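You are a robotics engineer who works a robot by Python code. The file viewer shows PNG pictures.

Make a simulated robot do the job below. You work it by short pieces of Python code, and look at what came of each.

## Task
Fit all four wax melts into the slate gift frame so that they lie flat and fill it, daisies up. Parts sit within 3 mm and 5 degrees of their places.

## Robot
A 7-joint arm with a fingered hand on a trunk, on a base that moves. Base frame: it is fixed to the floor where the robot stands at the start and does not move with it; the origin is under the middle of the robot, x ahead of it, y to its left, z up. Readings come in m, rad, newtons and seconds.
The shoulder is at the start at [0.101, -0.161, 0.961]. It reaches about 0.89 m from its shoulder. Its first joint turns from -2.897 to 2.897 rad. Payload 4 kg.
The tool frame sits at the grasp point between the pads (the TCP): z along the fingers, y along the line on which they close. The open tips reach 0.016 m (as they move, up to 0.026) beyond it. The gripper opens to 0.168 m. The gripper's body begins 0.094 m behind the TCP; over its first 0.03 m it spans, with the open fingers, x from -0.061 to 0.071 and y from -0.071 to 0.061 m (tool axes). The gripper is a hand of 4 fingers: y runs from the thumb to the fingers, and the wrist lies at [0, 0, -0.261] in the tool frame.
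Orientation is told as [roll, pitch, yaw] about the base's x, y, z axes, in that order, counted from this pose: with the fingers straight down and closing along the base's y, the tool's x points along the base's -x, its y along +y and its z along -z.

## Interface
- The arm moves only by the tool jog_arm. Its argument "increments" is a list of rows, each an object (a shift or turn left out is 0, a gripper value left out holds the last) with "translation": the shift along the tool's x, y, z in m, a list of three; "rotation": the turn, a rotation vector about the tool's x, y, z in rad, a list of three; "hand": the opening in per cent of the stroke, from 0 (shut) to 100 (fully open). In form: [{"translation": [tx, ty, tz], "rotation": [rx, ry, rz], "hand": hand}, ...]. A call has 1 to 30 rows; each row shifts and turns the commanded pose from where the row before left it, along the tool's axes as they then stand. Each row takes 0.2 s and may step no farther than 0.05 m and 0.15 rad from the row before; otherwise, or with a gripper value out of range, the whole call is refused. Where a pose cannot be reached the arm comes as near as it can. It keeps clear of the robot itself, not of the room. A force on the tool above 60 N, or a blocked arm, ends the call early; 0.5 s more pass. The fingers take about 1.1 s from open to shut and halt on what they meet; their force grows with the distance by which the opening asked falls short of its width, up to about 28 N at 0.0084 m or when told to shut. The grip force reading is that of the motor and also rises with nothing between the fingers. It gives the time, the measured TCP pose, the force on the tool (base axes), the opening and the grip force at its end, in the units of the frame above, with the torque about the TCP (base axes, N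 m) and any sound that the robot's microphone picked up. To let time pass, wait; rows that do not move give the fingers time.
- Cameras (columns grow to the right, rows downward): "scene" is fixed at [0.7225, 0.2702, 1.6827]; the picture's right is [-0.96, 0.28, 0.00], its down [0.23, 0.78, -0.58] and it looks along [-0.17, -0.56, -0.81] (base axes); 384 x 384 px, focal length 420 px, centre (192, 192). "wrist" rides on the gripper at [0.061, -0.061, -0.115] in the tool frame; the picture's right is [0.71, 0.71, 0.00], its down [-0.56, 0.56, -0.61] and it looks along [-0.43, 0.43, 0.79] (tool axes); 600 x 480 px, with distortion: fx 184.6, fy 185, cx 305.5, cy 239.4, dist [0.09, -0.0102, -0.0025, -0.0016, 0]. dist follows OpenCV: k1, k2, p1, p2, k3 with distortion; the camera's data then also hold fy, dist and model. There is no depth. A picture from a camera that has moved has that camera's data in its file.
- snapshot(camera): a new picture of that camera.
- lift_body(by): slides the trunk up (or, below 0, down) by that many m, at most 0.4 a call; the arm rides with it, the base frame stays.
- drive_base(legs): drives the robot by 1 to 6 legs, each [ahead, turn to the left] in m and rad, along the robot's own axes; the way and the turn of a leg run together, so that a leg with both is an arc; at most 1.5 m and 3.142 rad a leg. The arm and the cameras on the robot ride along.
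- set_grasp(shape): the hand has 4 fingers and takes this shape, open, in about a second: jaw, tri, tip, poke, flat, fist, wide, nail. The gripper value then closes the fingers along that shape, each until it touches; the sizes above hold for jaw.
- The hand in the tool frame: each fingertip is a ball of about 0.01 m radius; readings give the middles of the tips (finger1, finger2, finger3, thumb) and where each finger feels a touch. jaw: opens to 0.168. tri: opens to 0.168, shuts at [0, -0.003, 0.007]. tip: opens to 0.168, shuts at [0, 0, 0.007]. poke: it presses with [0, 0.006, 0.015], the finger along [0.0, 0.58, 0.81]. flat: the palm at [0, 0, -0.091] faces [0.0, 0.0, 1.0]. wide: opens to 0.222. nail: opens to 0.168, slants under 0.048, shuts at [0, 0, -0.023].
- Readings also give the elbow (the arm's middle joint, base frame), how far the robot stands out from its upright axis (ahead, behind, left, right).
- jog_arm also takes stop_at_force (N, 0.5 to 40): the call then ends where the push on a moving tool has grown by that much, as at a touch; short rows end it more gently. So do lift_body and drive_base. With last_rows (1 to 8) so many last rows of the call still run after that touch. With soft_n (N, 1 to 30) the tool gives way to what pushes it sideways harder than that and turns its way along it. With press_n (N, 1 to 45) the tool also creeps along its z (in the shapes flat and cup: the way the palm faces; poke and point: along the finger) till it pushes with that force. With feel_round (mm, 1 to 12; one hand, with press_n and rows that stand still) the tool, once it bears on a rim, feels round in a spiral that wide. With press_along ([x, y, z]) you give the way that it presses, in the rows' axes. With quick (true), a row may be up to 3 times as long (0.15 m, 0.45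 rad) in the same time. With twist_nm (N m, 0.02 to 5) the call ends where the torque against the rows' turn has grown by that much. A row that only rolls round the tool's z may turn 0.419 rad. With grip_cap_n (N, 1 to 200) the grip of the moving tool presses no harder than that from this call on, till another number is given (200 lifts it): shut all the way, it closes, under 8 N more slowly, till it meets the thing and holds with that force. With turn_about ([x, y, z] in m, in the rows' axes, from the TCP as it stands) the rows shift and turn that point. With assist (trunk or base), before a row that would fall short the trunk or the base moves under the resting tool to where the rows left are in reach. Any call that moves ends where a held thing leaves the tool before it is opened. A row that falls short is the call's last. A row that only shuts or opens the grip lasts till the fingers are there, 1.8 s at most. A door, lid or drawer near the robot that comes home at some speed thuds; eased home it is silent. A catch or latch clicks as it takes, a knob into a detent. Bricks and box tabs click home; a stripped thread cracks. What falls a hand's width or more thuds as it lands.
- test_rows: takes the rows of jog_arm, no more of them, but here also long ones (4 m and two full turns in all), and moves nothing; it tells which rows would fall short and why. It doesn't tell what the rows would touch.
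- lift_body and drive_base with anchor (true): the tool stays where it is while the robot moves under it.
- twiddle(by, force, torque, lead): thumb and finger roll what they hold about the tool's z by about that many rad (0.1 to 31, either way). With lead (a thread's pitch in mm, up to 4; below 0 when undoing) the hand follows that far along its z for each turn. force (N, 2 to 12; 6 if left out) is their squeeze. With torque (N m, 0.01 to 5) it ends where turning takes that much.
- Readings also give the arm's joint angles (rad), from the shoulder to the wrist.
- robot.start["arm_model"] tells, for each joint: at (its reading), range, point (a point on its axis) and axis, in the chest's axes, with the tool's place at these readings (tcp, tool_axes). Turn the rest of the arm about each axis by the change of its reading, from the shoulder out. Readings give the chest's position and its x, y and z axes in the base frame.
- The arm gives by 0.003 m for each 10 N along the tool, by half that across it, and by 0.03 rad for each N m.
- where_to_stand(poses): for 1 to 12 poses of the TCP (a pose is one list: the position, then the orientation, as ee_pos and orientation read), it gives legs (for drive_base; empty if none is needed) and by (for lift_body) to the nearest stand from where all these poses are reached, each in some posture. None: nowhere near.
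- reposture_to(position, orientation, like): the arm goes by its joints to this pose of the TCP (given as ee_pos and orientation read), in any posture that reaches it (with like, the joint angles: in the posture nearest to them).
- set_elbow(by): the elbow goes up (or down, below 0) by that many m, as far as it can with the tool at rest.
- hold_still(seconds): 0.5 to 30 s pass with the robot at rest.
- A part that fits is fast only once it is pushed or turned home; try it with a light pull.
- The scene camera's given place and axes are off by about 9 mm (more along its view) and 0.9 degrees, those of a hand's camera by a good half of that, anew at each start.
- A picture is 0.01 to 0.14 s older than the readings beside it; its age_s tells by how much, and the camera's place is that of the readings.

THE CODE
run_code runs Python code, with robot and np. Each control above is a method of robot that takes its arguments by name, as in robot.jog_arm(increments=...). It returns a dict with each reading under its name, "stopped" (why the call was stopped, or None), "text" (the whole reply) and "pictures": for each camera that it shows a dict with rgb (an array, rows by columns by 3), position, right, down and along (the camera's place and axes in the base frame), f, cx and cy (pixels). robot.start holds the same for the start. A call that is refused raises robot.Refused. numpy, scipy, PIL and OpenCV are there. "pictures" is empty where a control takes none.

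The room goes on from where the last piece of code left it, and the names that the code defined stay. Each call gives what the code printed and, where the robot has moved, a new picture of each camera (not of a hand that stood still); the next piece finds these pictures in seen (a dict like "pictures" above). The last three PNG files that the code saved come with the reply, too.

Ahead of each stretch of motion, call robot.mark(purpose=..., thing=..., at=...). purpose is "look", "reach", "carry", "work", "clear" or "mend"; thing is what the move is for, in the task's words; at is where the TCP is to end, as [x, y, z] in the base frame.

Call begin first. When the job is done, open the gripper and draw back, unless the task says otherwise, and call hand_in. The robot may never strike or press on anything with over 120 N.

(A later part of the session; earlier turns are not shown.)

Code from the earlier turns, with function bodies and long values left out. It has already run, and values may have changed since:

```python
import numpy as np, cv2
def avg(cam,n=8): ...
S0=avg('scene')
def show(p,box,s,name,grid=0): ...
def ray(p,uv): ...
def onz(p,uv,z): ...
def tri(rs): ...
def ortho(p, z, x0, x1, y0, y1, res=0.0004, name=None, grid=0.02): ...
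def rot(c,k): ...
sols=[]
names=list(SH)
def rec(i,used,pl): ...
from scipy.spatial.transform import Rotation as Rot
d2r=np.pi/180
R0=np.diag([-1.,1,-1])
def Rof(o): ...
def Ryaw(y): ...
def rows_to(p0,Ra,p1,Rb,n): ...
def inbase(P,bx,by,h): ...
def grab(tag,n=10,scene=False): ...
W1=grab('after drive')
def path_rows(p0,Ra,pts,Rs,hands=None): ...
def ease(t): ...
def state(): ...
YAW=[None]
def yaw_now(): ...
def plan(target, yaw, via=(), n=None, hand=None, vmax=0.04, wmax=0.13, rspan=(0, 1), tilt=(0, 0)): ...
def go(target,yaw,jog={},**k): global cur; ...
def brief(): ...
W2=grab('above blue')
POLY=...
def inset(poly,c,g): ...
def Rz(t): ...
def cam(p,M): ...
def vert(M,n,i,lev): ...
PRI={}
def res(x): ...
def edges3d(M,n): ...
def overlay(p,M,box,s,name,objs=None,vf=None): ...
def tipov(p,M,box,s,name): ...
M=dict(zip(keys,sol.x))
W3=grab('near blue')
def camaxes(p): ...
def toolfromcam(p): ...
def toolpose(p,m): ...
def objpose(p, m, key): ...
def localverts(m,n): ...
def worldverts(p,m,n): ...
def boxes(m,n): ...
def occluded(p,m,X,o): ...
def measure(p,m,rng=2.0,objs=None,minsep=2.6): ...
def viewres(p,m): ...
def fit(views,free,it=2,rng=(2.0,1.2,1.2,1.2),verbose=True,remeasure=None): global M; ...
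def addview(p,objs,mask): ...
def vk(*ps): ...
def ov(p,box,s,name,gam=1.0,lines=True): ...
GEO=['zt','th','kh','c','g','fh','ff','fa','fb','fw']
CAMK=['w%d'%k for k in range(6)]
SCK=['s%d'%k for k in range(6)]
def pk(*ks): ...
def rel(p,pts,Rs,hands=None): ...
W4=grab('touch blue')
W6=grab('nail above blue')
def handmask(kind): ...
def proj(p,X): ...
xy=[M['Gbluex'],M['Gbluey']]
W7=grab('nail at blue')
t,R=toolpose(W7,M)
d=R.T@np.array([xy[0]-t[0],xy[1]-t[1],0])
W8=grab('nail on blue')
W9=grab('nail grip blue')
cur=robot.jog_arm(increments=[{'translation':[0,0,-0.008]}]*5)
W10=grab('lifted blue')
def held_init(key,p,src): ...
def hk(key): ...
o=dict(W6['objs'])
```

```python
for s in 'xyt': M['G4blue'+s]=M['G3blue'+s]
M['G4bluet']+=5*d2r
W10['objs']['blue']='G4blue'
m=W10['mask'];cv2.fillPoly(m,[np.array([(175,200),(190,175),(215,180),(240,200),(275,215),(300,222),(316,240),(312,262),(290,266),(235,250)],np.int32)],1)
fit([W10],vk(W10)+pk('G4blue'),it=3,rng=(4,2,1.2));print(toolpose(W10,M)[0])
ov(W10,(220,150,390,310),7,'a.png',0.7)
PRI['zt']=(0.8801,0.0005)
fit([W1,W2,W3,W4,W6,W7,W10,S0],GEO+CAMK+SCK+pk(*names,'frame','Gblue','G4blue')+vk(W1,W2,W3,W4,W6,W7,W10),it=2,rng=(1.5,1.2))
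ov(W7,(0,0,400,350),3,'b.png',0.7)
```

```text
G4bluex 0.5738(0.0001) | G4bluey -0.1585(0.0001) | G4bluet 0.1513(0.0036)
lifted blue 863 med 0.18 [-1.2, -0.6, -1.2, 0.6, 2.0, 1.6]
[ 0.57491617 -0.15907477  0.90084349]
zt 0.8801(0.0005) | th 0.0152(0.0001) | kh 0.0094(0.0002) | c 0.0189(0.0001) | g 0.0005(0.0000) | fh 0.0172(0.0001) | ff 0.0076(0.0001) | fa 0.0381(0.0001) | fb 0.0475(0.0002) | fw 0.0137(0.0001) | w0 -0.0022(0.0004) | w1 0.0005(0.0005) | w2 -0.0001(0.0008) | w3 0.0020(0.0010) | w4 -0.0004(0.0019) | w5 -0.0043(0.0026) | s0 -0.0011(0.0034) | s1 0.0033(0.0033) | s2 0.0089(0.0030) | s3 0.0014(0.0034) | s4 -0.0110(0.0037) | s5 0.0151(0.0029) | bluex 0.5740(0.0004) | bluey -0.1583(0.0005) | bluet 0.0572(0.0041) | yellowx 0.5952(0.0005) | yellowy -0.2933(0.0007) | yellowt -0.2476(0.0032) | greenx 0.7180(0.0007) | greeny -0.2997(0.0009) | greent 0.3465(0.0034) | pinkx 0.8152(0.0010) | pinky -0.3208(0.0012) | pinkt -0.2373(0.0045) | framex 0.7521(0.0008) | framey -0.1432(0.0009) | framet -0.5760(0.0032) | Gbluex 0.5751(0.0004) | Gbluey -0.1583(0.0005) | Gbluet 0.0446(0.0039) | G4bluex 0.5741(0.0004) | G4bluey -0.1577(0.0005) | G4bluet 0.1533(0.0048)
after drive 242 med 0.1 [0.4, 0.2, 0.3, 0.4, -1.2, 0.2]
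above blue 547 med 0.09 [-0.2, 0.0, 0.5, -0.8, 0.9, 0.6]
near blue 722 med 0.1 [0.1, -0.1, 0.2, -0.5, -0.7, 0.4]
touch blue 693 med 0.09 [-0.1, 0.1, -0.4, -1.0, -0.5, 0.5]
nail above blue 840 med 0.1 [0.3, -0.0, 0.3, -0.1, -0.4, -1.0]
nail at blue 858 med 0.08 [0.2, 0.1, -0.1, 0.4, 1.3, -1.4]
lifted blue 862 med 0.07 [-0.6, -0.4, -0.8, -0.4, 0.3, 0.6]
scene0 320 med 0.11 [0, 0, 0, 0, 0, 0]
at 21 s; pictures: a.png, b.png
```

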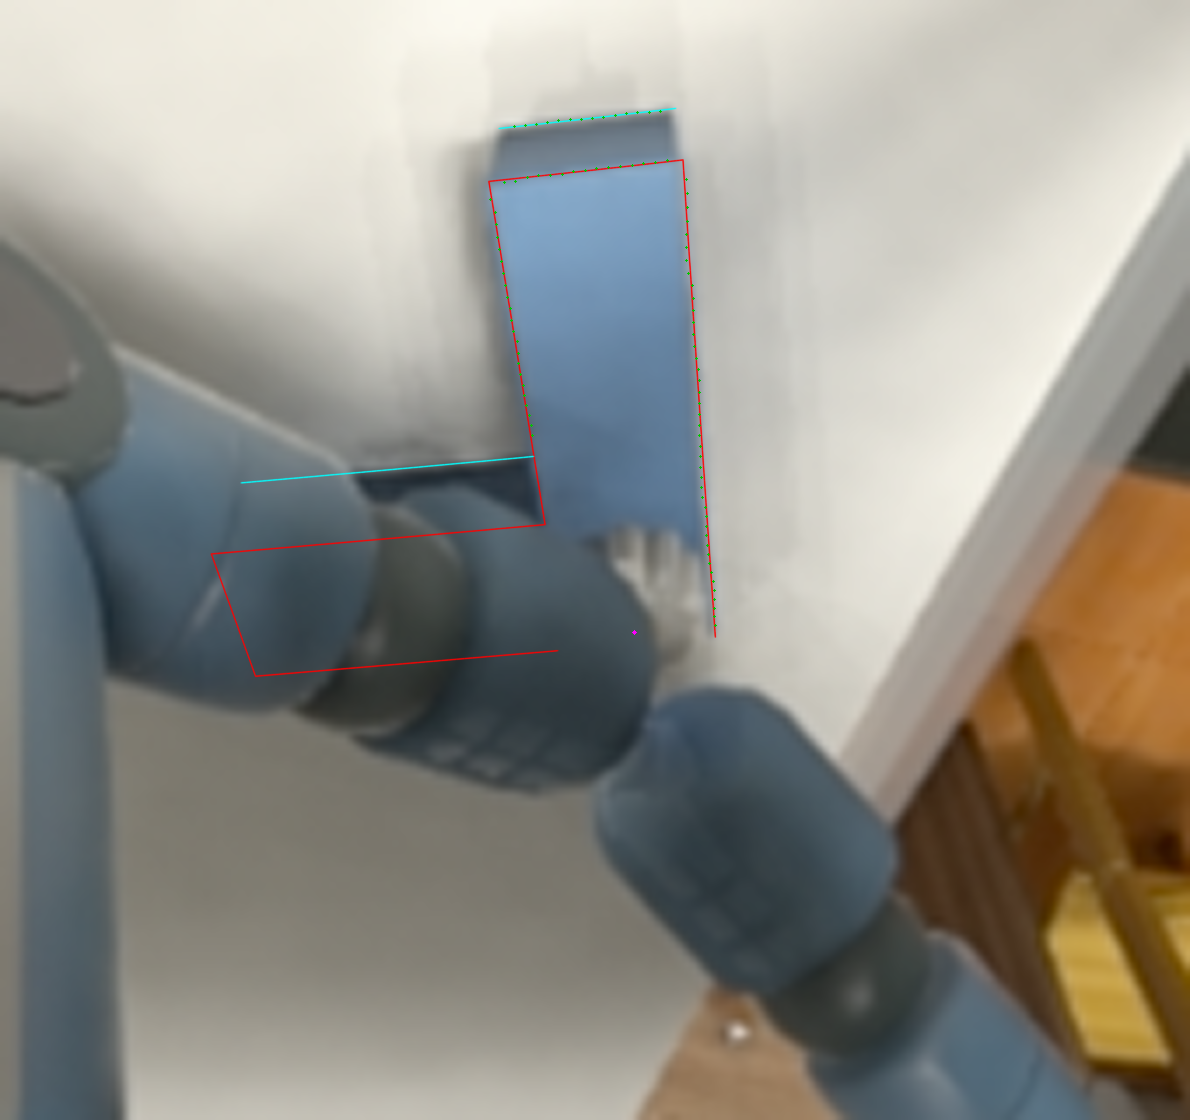

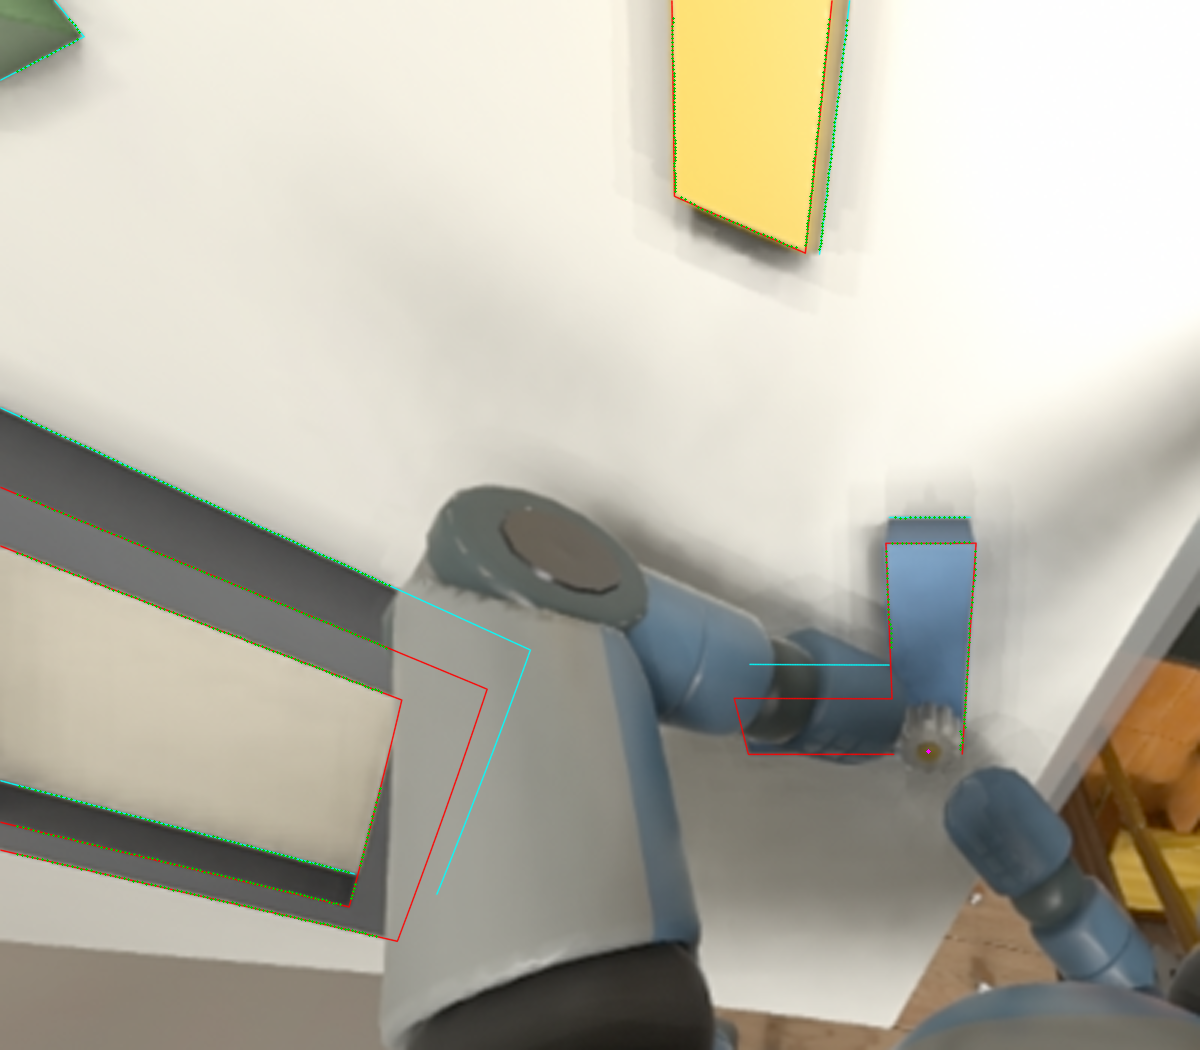

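```python
xy=[M['G4bluex'],M['G4bluey']];psi=M['G4bluet']+45*d2r
robot.mark(purpose='mend',thing='blue wax melt',at=xy+[0.945])
zs=[0.912,0.928,0.940,0.945];y0=yaw_now()
cur=robot.jog_arm(increments=rel(W10,[xy+[z] for z in zs],[Ryaw(y0+(psi-y0)*f) for f in(.2,.5,.8,1)]),grip_cap_n=200);YAW[0]=psi
cur=robot.set_grasp(shape='jaw')
robot.mark(purpose='reach',thing='blue wax melt',at=xy+[0.911])
cur=robot.jog_arm(increments=[{'hand':12.5}]+[{'translation':[0,0,d]} for d in (0.006,0.009,0.006)]);brief()
W11=grab('jaw diag above blue');addview(W11,W10['objs'],'narrow')
fit([W11],vk(W11),it=2,rng=(3,1.5));print(toolpose(W11,M)[0],xy)
ov(W11,(220,130,390,290),7,'a.png',0.7)
```

```text
{'stopped': None, 'time': 26.1, 'ee_pos': [0.5737, -0.1581, 0.9229], 'orientation': [-0.003, -0.005, 0.94], 'wrist_force': [0.0, 0.6, -0.5], 'wrist_torque': [0.01, 0.0, -0.01], 'finger_gap': 0.0205, 'finger_force': 0.1, 'fingertips': [[0.02, 0.0006, 0.0069], [0.0005, 0.02, 0.006], [-0.02, 0.0001, 0.0074], [0.0004, -0.0196, 0.0073]], 'joint angles': [0.949, -1.304, -0.082, 2.213, -0.002, 1.005, -2.395]}
["joints allow a turn about the tool's z of: [5.585, -0.524]"]

jaw diag above blue 982 med 0.07 [0.5, 0.4, 0.1, -2.6, 0.4, -1.8]
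[ 0.57383838 -0.1576026   0.92312199] [0.5741119771410618, -0.15766777275230295]
at 26 s; pictures: scene, wrist, a.png
```

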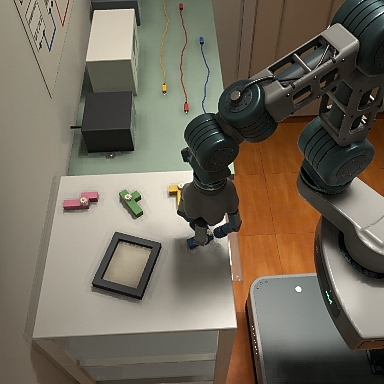

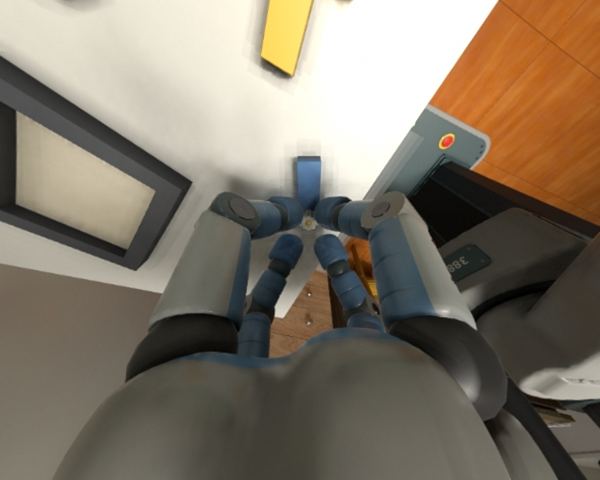

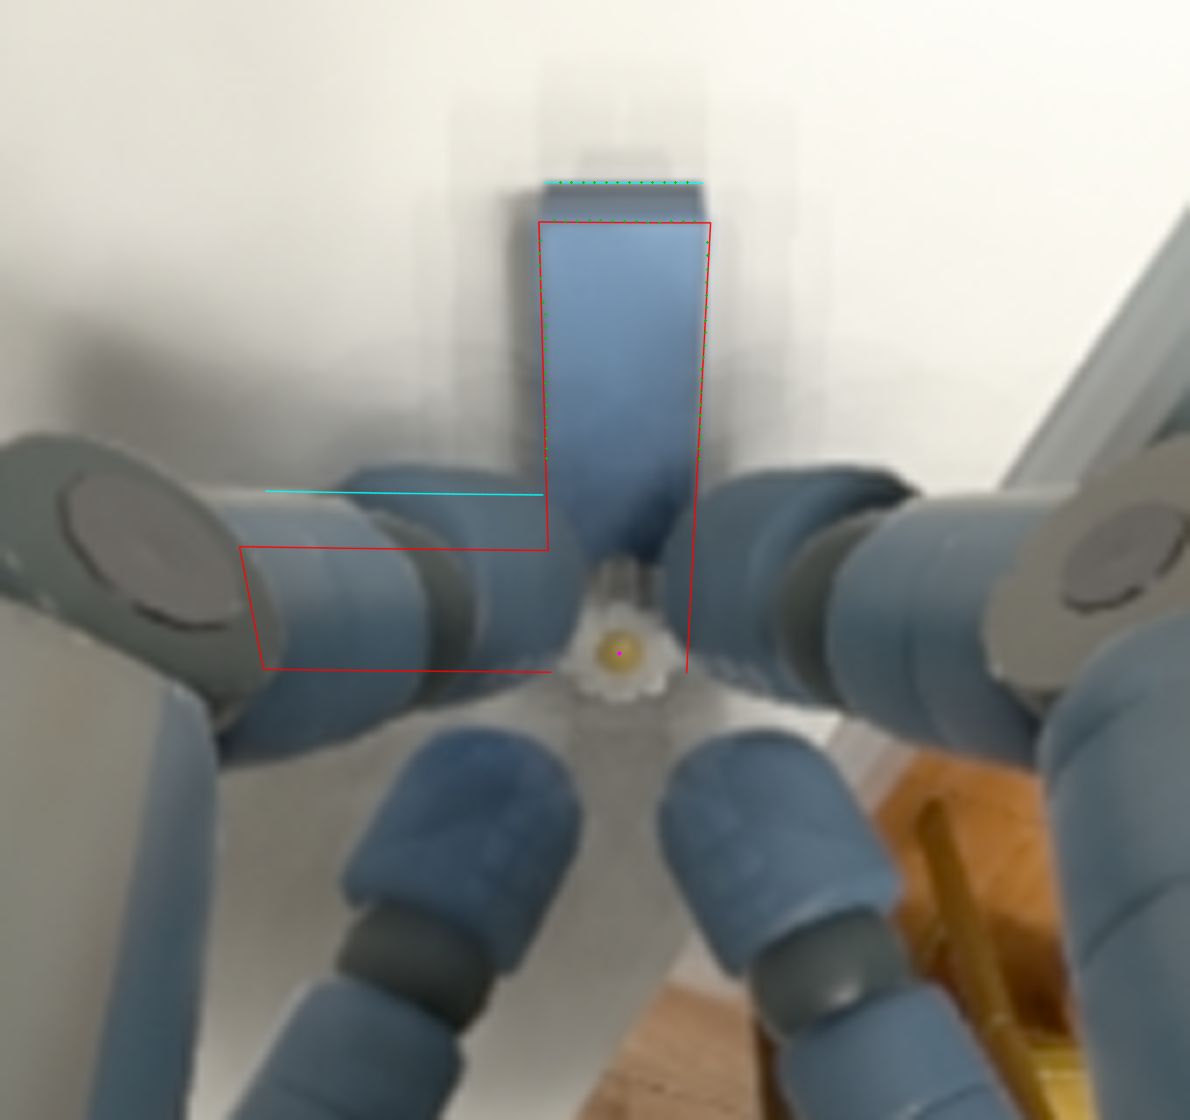

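```python
zs=[0.917,0.9125,0.9105,0.9105]
cur=robot.jog_arm(increments=rel(W11,[xy+[z] for z in zs],[Ryaw(psi)]*len(zs)));print(cur['text'])
W12=grab('jaw diag at blue');addview(W12,W10['objs'],'narrow')
fit([W12],vk(W12),it=2,rng=(3,1.5));print(toolpose(W12,M)[0],xy)
ov(W12,(220,130,390,290),7,'a.png',0.7)
```

```text
time: 26.9
ee_pos: [0.574, -0.1577, 0.911]
orientation: [0.003, -0.001, 0.939]
wrist_force: [0.3, 0.0, -1.5]
wrist_torque: [-0.01, -0.02, -0.01]
finger_gap: 0.0205
finger_force: 0.1
shape: jaw
fingertips: [[0.02, 0.0006, 0.0069], [0.0005, 0.02, 0.006], [-0.02, 0.0001, 0.0074], [0.0004, -0.0196, 0.0073]]
joint angles: [0.948, -1.297, -0.056, 2.229, -0.009, 0.97, -2.395]
elbow: [0.3216, -0.188, 1.3063]
joints allow a turn about the tool's z of: [5.585, -0.524]
trunk travel left (down, up): [-0.525, 0.065]
robot x, y, heading: [0.176, -0.0203, -0.237]
stands out: [0.485, 0.264, 0.267, 0.267]
chest position: [0.1785, -0.0205, 1.041]
chest axes: [[0.9711, -0.2386, -0.0001], [0.2386, 0.9711, 0.0], [0.0001, 0.0, 1.0]]

jaw diag at blue 910 med 0.07 [-0.5, -1.1, -0.7, 0.3, 1.2, 0.8]
[ 0.57406006 -0.15774382  0.91167797] [0.5741119771410618, -0.15766777275230295]
at 27 s; pictures: scene, wrist, a.png
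```

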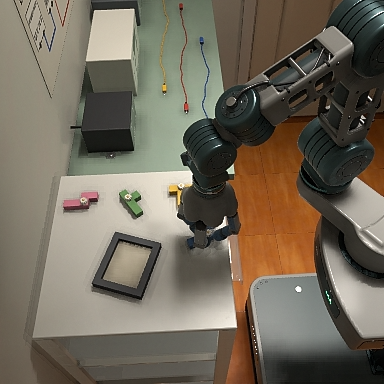

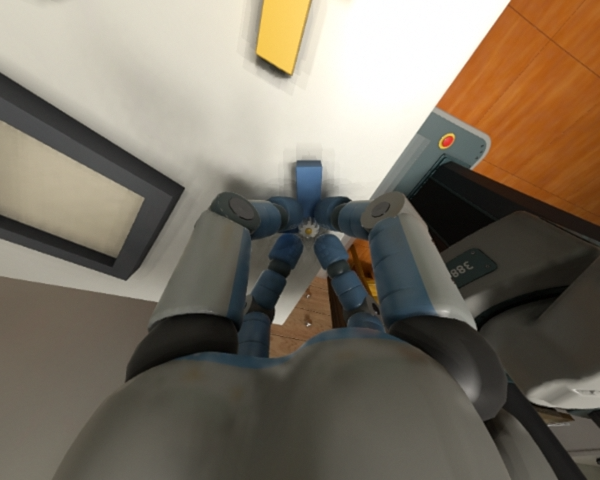

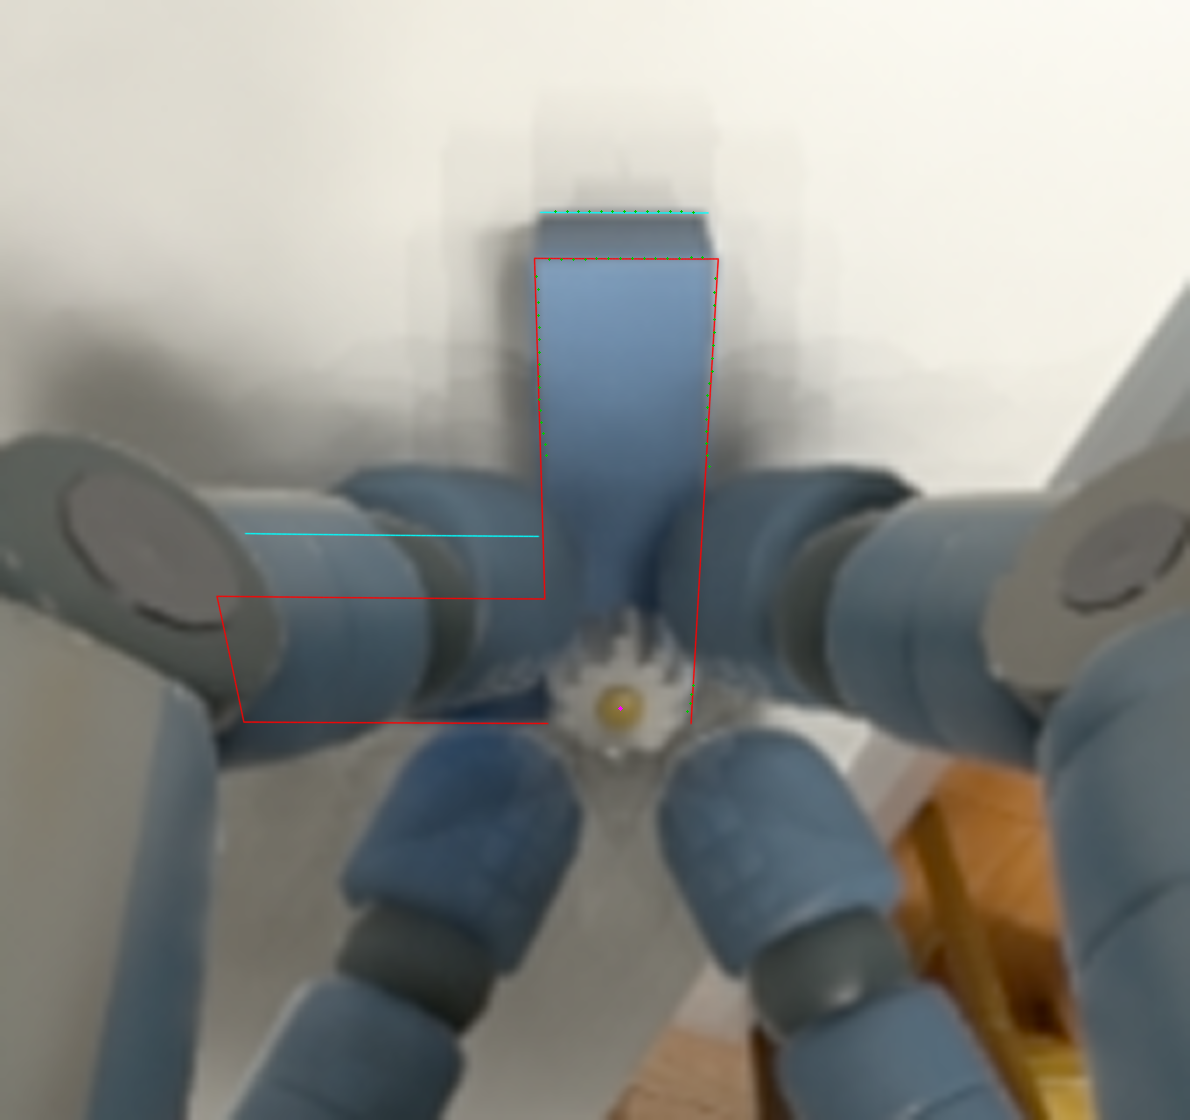

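```python
cur=robot.jog_arm(increments=[{'translation':[0,0,0.0015]},{},{'hand':0}],grip_cap_n=5);print(cur['text'])
W13=grab('jaw diag grip blue')
for s in 'xyt': M['G5blue'+s]=M['G4blue'+s]
o=dict(W10['objs']);o['blue']='G5blue';addview(W13,o,'narrow')
fit([W13],vk(W13)+pk('G5blue'),it=2,rng=(3,1.5));print(toolpose(W13,M)[0],xy)
ov(W13,(220,130,390,290),7,'a.png',0.7)
```

```text
time: 28.0
ee_pos: [0.5735, -0.1576, 0.9109]
orientation: [0.001, -0.001, 0.939]
wrist_force: [-0.2, 0.4, 5.0]
mean force: [0.17, -0.53, 3.99]
wrist_torque: [-0.03, 0.01, -0.05]
finger_gap: 0.0129
finger_force: 5.5
shape: jaw
fingertips: [[0.017, 0.0003, 0.0064], [0.0004, 0.0148, 0.0082], [-0.0189, -0.0005, 0.0068], [0.0005, -0.0187, 0.0074]]
touch: [[0.0163, -0.004, 0.0159], [0.0016, 0.0094, 0.012], [-0.0169, -0.0048, 0.0165], [0.0001, -0.0179, 0.0171]]
joint angles: [0.948, -1.3, -0.058, 2.232, -0.005, 0.967, -2.395]
elbow: [0.3216, -0.188, 1.3063]
joints allow a turn about the tool's z of: [6.109, -0.524]
trunk travel left (down, up): [-0.525, 0.065]
robot x, y, heading: [0.176, -0.0203, -0.237]
stands out: [0.483, 0.264, 0.267, 0.267]
chest position: [0.1783, -0.0204, 1.0411]
chest axes: [[0.9711, -0.2386, 0.0002], [0.2386, 0.9711, 0.0], [-0.0002, 0.0001, 1.0]]
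G5bluex 0.5743(0.0002) | G5bluey -0.1574(0.0001) | G5bluet 0.1479(0.0051)
jaw diag grip blue 910 med 0.07 [-0.3, 0.6, 1.0, 0.2, 1.8, 0.8]
[ 0.57361082 -0.15772293  0.91138194] [0.5741119771410618, -0.15766777275230295]
at 28 s; pictures: scene, wrist, a.png
```

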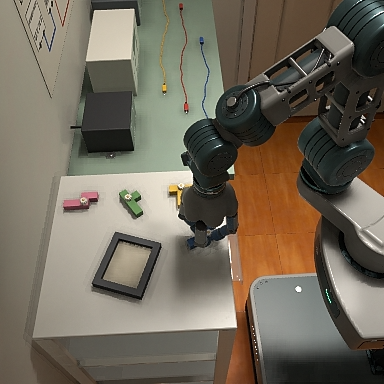

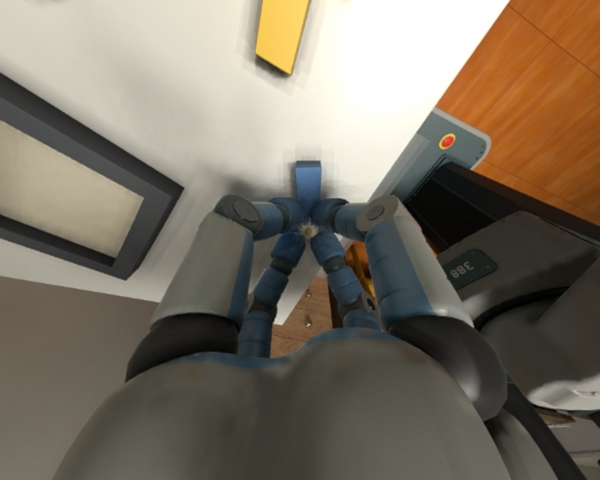

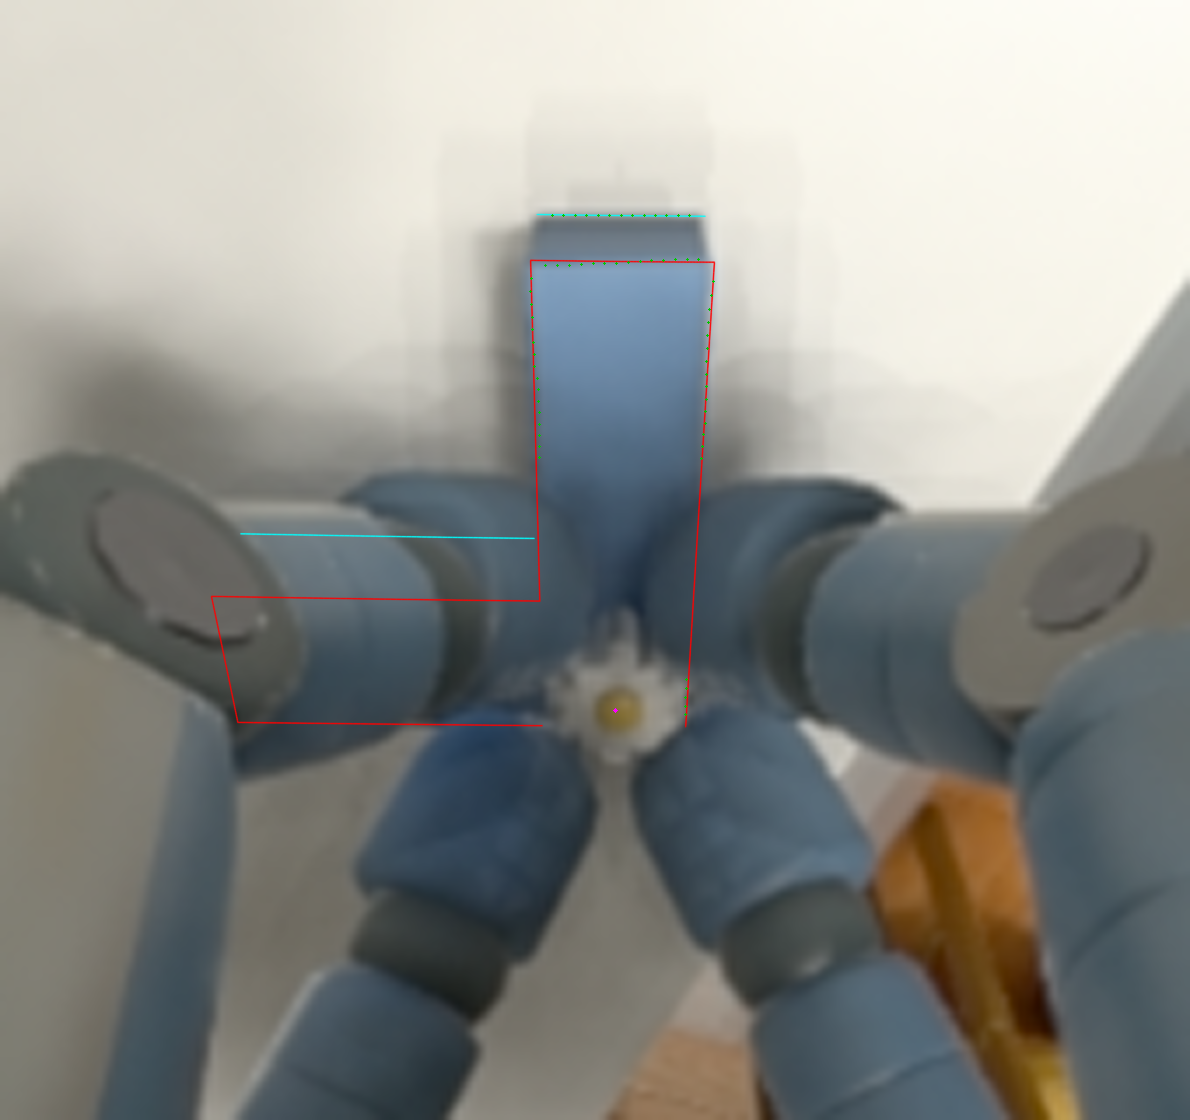

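```python
robot.mark(purpose='carry',thing='blue wax melt',at=[xy[0],xy[1],0.932])
cur=robot.jog_arm(increments=[{'translation':[0,0,-d]} for d in (0.002,0.003,0.005,0.006,0.006)]);print(cur['text'])
W14=grab('lifted blue 2')
held_init('Hblue',W13,'G5blue')
o=dict(W10['objs']);o['blue']='Hblue';addview(W14,o,'narrow')
ov(W14,(220,130,390,290),7,'a.png',0.7)
S14=avg('scene',3);p=dict(S14);p['rgb']=(S14['rgb']/255)**0.6*255;show(p,(160,190,260,270),10,'b.png')
```

```text
time: 29.3
ee_pos: [0.5734, -0.1589, 0.9307]
orientation: [0.003, -0.001, 0.939]
wrist_force: [0.7, 0.1, -1.0]
wrist_torque: [-0.02, -0.01, 0.0]
finger_gap: 0.0111
finger_force: 3.7
shape: jaw
fingertips: [[0.0164, 0.0006, 0.0073], [0.0005, 0.0134, 0.0061], [-0.016, -0.0003, 0.0066], [0.0001, -0.0192, 0.0095]]
touch: [[0.0156, -0.0046, 0.0159], [0.0012, 0.0089, 0.0106], [-0.0162, -0.0056, 0.0161], [-0.0001, -0.0187, 0.0172]]
joint angles: [0.944, -1.29, -0.093, 2.192, -0.009, 1.042, -2.396]
elbow: [0.3073, -0.1849, 1.3049]
joints allow a turn about the tool's z of: [6.109, -0.524]
trunk travel left (down, up): [-0.525, 0.065]
robot x, y, heading: [0.176, -0.0203, -0.237]
stands out: [0.483, 0.264, 0.267, 0.267]
chest position: [0.1785, -0.0205, 1.041]
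chest axes: [[0.9711, -0.2386, 0.0], [0.2386, 0.9711, 0.0], [0.0, 0.0, 1.0]]
held init [-0.0006, -0.0004, 0.0313, -0.0036, -0.0001, -0.791]
scene noise 0.5552390489753841
at 29 s; pictures: scene, wrist, a.png, b.png
```

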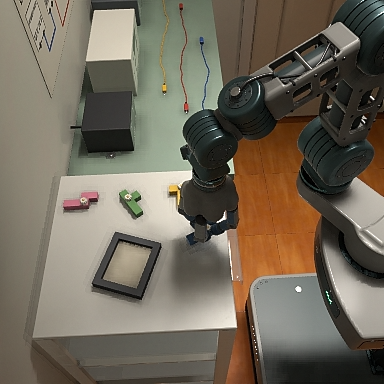

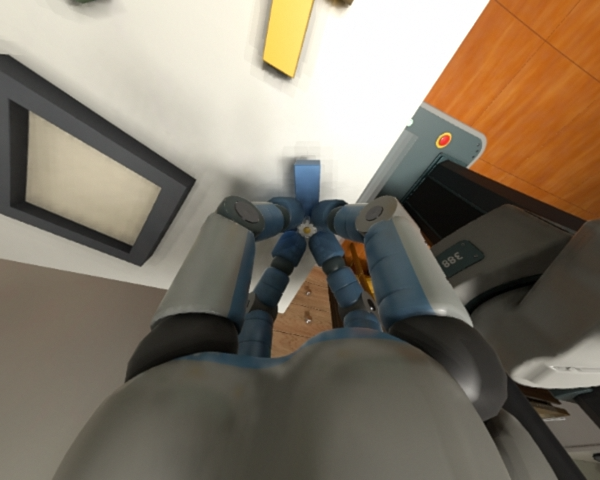

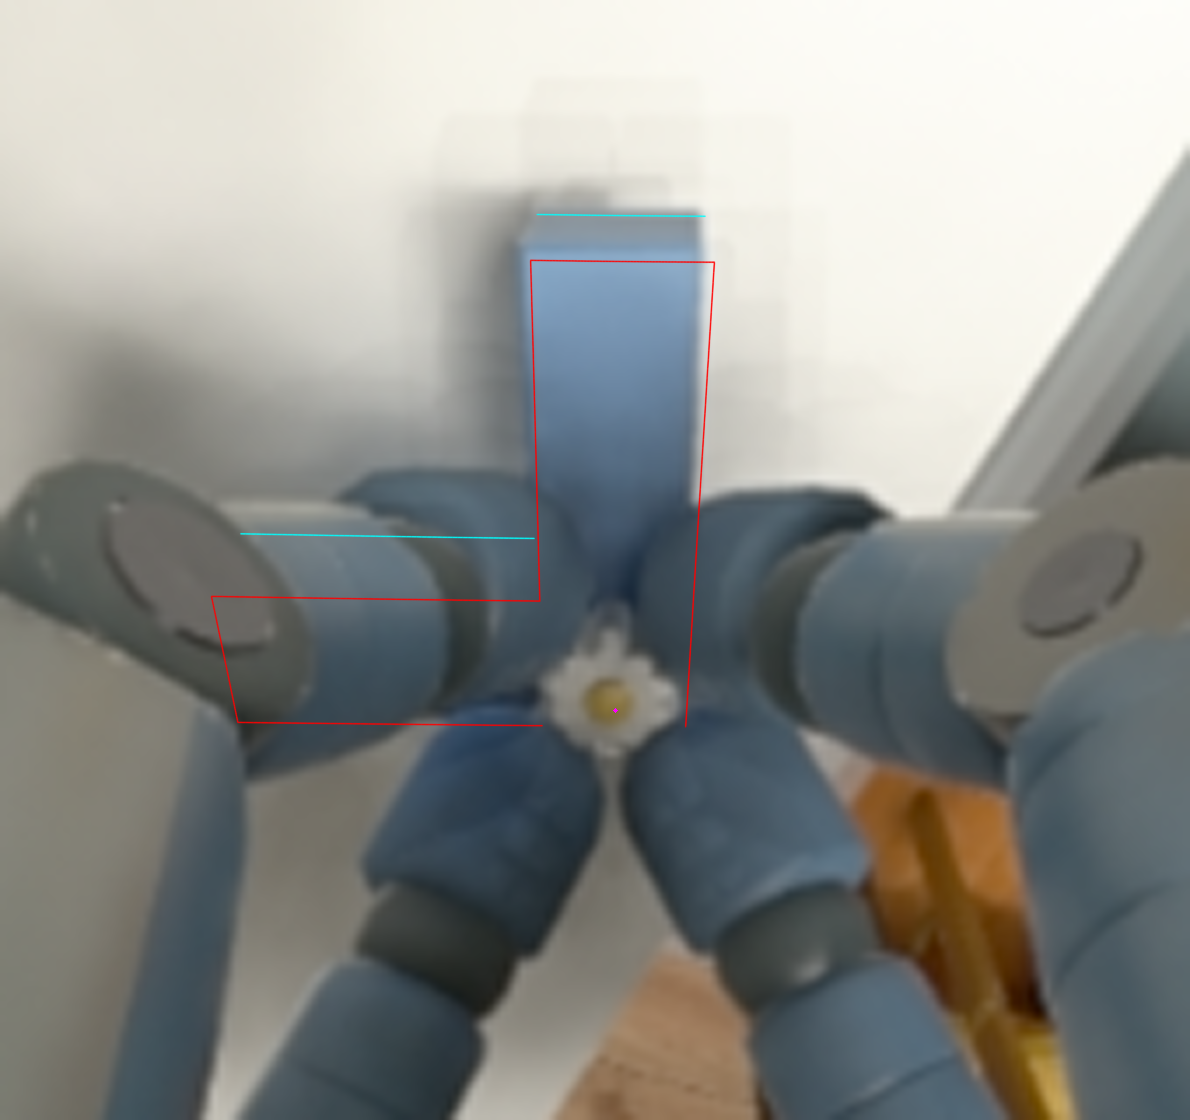

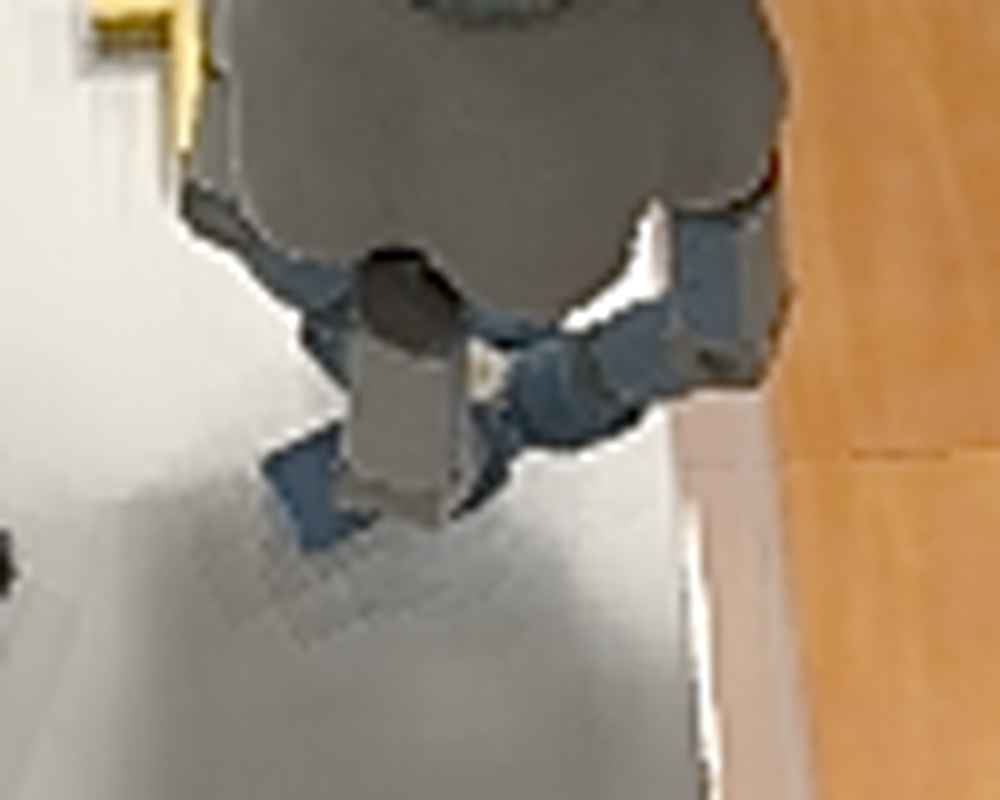

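```python
def knobcentre(p,guess,r=5):
    x0,y0=int(round(guess[0]))-r,int(round(guess[1]))-r
    c=p['rgb'][y0:y0+2*r+1,x0:x0+2*r+1];w=(c[...,0]-c[...,2])/(c[...,0]+c[...,2]+1)
    w=np.clip((w-0.55*w.max())/(0.15*w.max()),0,1);Y,X=np.mgrid[:2*r+1,:2*r+1]
    return np.array([x0+(w*X).sum()/w.sum(),y0+(w*Y).sum()/w.sum()])
def knobpred(p,n):
    t,R=objpose(p,M,p['objs'][n]);return proj(cam(p,M),t+R@[0,0,M['th']+M['kh']])[0]
for w in (W11,W12,W13,W14): print(knobcentre(w,knobpred(w,'blue')),knobpred(w,'blue'))
W14['knobs']={'blue':knobcentre(W14,knobpred(W14,'blue'))}
def hprior(key,sz=0.001,st=0.08):
    for s,v in zip('xyzabt',(0.003,0.003,sz,st,st,0.1)): PRI[key+s]=(M[key+s],v)
hprior('Hblue')
M['Hblueb']+=0.0;M['Hbluey']-=0.001
fit([W14],vk(W14)+hk('Hblue'),it=4,rng=(3,2,1.5,1.2))
t,R=objpose(W14,M,'Hblue');print(t,Rot.from_matrix(R).as_euler('xyz',degrees=True),(worldverts(W14,M,'blue')[:,0,2]-M['zt']).round(4))
ov(W14,(270,140,350,260),10,'a.png',0.7)
```

```text
[307.99604064 223.00097198] [308.06621283 222.90041714]
[307.98592947 230.99075433] [308.28186822 230.74118121]
[307.83167942 231.26575557] [307.47474596 231.11515931]
[306.37780711 230.10697224] [307.47474596 231.11515931]
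Hbluex -0.0011(0.0005) | Hbluey -0.0012(0.0005) | Hbluez 0.0317(0.0006) | Hbluea 0.0161(0.0081) | Hblueb -0.0052(0.0322) | Hbluet -0.7939(0.0066)
lifted blue 2 1046 med 0.07 [-0.3, 1.3, -0.7, -0.1, 0.7, 1.0]
[ 0.5755097  -0.15800611  0.89927882] [ 1.23720898 -0.16359987  8.3009487 ] [0.0193 0.0181 0.0182 0.019  0.0191 0.0195]
at 29 s; pictures: a.png
```

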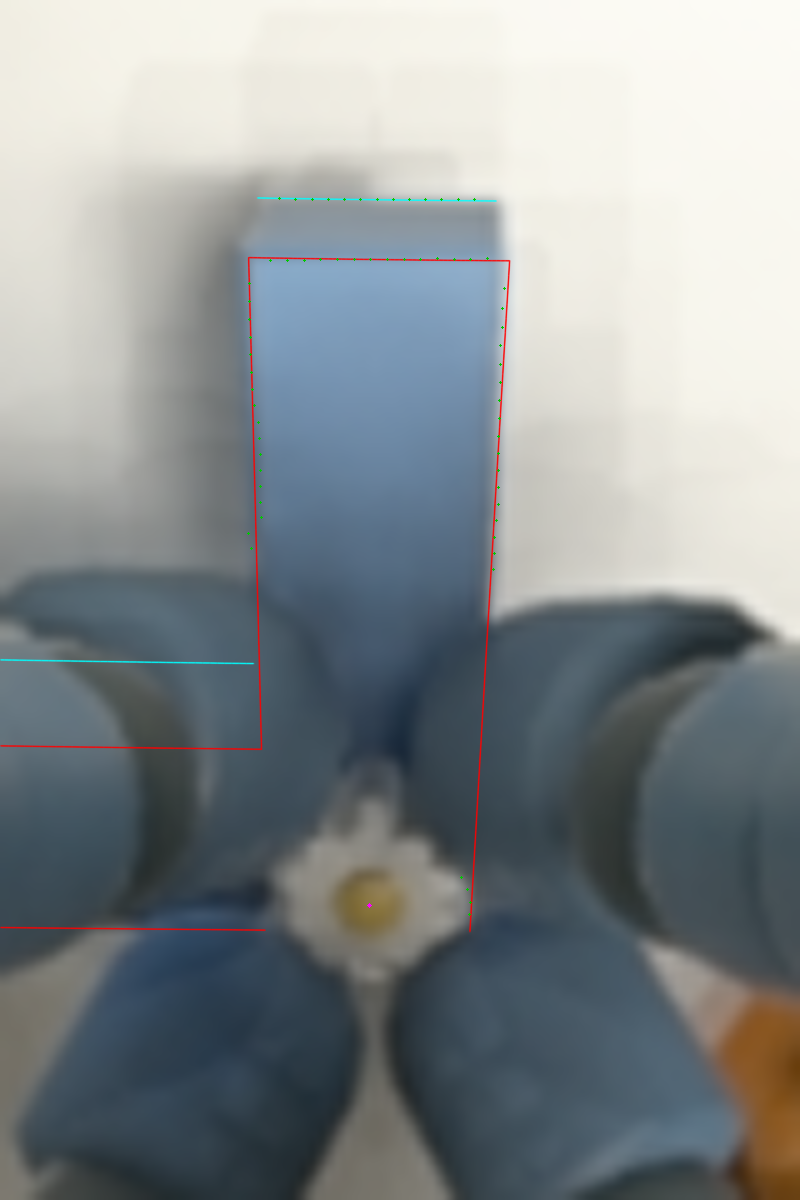

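```python
SOL=sols[1];print(SOL)
def fr(u,v): return (Rz(M['framet'])@[u,v,0]+[M['framex'],M['framey'],0])[:2]
def slot(n,du=0,dv=0):
    a,b,k=SOL[n];return fr((a-1.5)*M['c']+du,(b-2)*M['c']+dv),M['framet']+k*np.pi/2
def toolfor(key,xy,z,th,level=1.0):
    # tool pose that puts the held melt's bottom under its daisy at (xy,z) with heading th
    Rl=R0.T@Rot.from_euler('xyz',[level*M[key+'a'],level*M[key+'b'],M[key+'t']]).as_matrix()
    R=Rz(th)@Rl.T
    return np.array([xy[0],xy[1],z])-R@np.array([M[key+s] for s in 'xyz']),R
def eul(R): return Rot.from_matrix(R@R0.T).as_euler('xyz')
def near(y,ref): return y+2*np.pi*np.round((ref-y)/(2*np.pi))
sxy,sth=slot('blue',-0.001,-0.001)
tp,Rp=toolfor('Hblue',sxy,M['zt']+M['fh']+0.006,sth);e=eul(Rp);print(tp,e)
robot.mark(purpose='carry',thing='blue wax melt',at=[tp[0],tp[1],tp[2]-0.0156])
p0,_=state()
go(tp,near(e[2],psi-2.3),via=[[p0[0]+0.01,p0[1],0.96],[tp[0]-0.02,tp[1],0.96]],wmax=0.145,tilt=e[:2]);print(cur.get('touch'))
W15=grab('blue over frame');S15=avg('scene',5)
o=dict(W10['objs']);o['blue']='Hblue';addview(W15,o,'narrow')
ov(W15,(150,60,470,300),4,'a.png',0.7)
```

```text
{'blue': (3, 4, 3), 'yellow': (1, 0, 0), 'green': (0, 3, 2), 'pink': (2, 1, 1)}
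[ 0.79638752 -0.12628625  0.93506638] [-0.00755995  0.01516678 -1.35296794]
{'stopped': None, 'time': 33.8, 'ee_pos': [0.797, -0.1248, 0.9355], 'orientation': [-0.006, 0.008, -1.352], 'wrist_force': [-0.4, -0.1, -0.7], 'wrist_torque': [-0.02, 0.02, 0.0], 'finger_gap': 0.0109, 'finger_force': 4.6, 'fingertips': [[0.0155, 0.0005, 0.0079], [0.0005, 0.0134, 0.0061], [-0.016, -0.0003, 0.0066], [0.0001, -0.0192, 0.0095]], 'joint angles': [0.407, -0.661, 0.461, 1.454, -0.024, 1.236, -0.182]}
['touch: [[0.0145, -0.004, 0.016], [0.0014, 0.0068, 0.0083], [-0.0151, -0.005, 0.0161], [0.0, -0.0189, 0.019]]', "joints allow a turn about the tool's z of: [3.316, -4.014]"]
[[0.0145, -0.004, 0.016], [0.0014, 0.0068, 0.0083], [-0.0151, -0.005, 0.0161], [0.0, -0.0189, 0.019]]
scene noise 0.6596768670309449
at 34 s; pictures: scene, wrist, a.png
```

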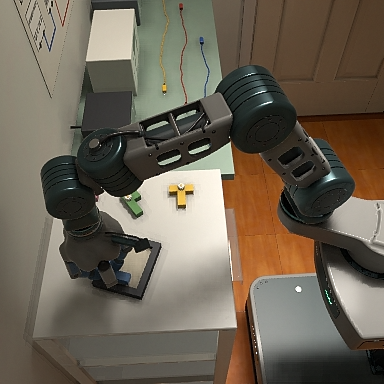

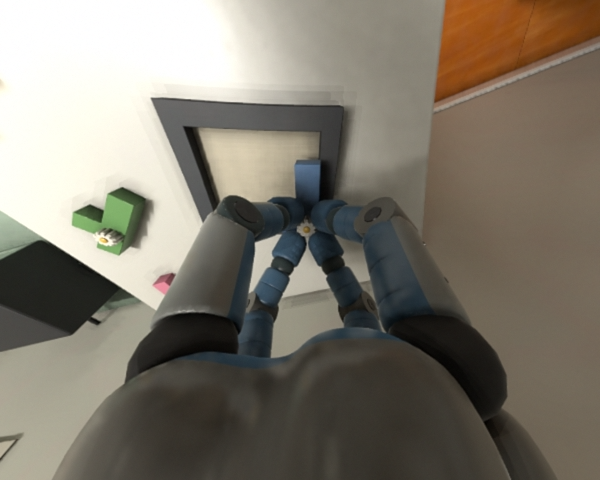

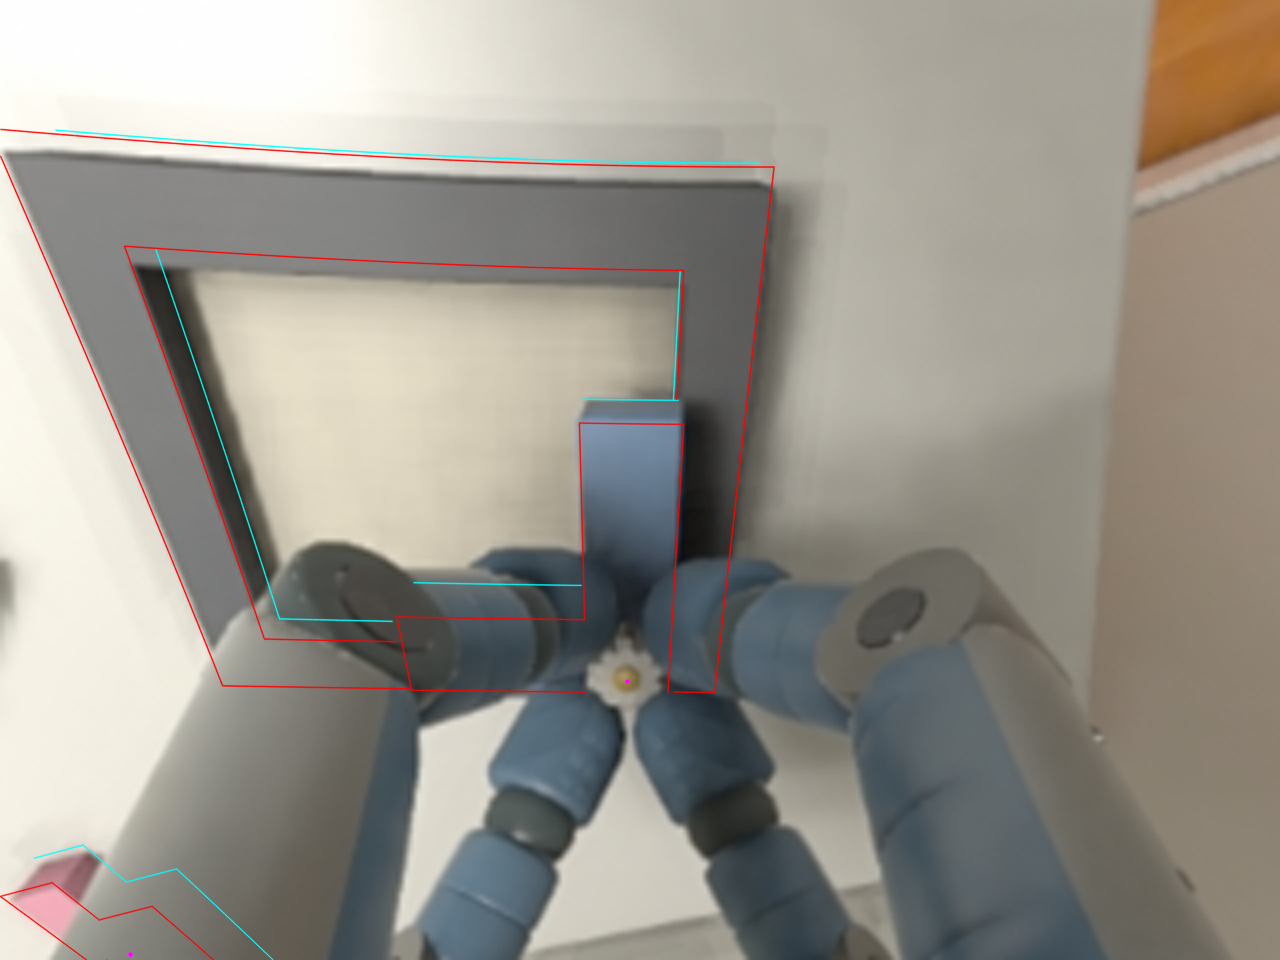

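```python
def loosen(p,s=0.0025,r=0.005):
    for k in range(6): PRI['v%d_%d'%(p['id'],k)]=(0,s if k<3 else r)
_e3=edges3d
def edges3d(M,n):
    E=_e3(M,n)
    if n!='frame': E=E+[((i,0),(i,1)) for i in range(len(POLY[n]))]
    return E
def copyH(a,b):
    for s in 'xyzabt': M[b+s]=M[a+s]
    for s in 'xyzabt': PRI[b+s]=(M[a+s],dict(x=.002,y=.002,z=.001,a=.04,b=.04,t=.05)[s])
loosen(W15);copyH('Hblue','H2blue');W15['objs']['blue']='H2blue'
W15['knobs']={'blue':knobcentre(W15,knobpred(W15,'blue'))}
d=Rz(M['framet'])@[-0.003,0,0];M['v%d_0'%W15['id']],M['v%d_1'%W15['id']]=d[0],d[1]
fit([W15],vk(W15)+hk('H2blue'),it=4,rng=(3.5,2,1.5,1.2))
def inframe(p,n):
    t,R=objpose(p,M,p['objs'][n]);F=Rz(M['framet']);a,b,k=SOL[n]
    l=F.T@(t-[M['framex'],M['framey'],M['zt']+M['ff']])-[(a-1.5)*M['c'],(b-2)*M['c'],0]
    e=Rot.from_matrix(F.T@R@Rz(-k*np.pi/2)).as_euler('xyz',degrees=True)
    print(n,'off its slot (u,v,z mm)',(l*1000).round(2),'tilt u, v, yaw deg',e.round(2));return l,e
inframe(W15,'blue')
ov(W15,(60,70,380,310),4,'a.png',0.7)
ov(W15,(270,140,350,260),10,'b.png',0.7)
p=dict(S15);p['rgb']=(S15['rgb']/255)**0.6*255;show(p,(70,225,170,310),12,'c.png')
```

```text
H2bluex -0.0010(0.0005) | H2bluey -0.0008(0.0005) | H2bluez 0.0315(0.0006) | H2bluea 0.0531(0.0091) | H2blueb 0.0123(0.0291) | H2bluet -0.7844(0.0092)
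blue over frame 492 med 0.14 [-2.2, 1.3, -0.1, -1.8, 3.4, -0.3]
blue off its slot (u,v,z mm) [-2.76  0.84 16.29] tilt u, v, yaw deg [ 0.67 -2.4   0.58]
at 34 s; pictures: a.png, b.png, c.png
```

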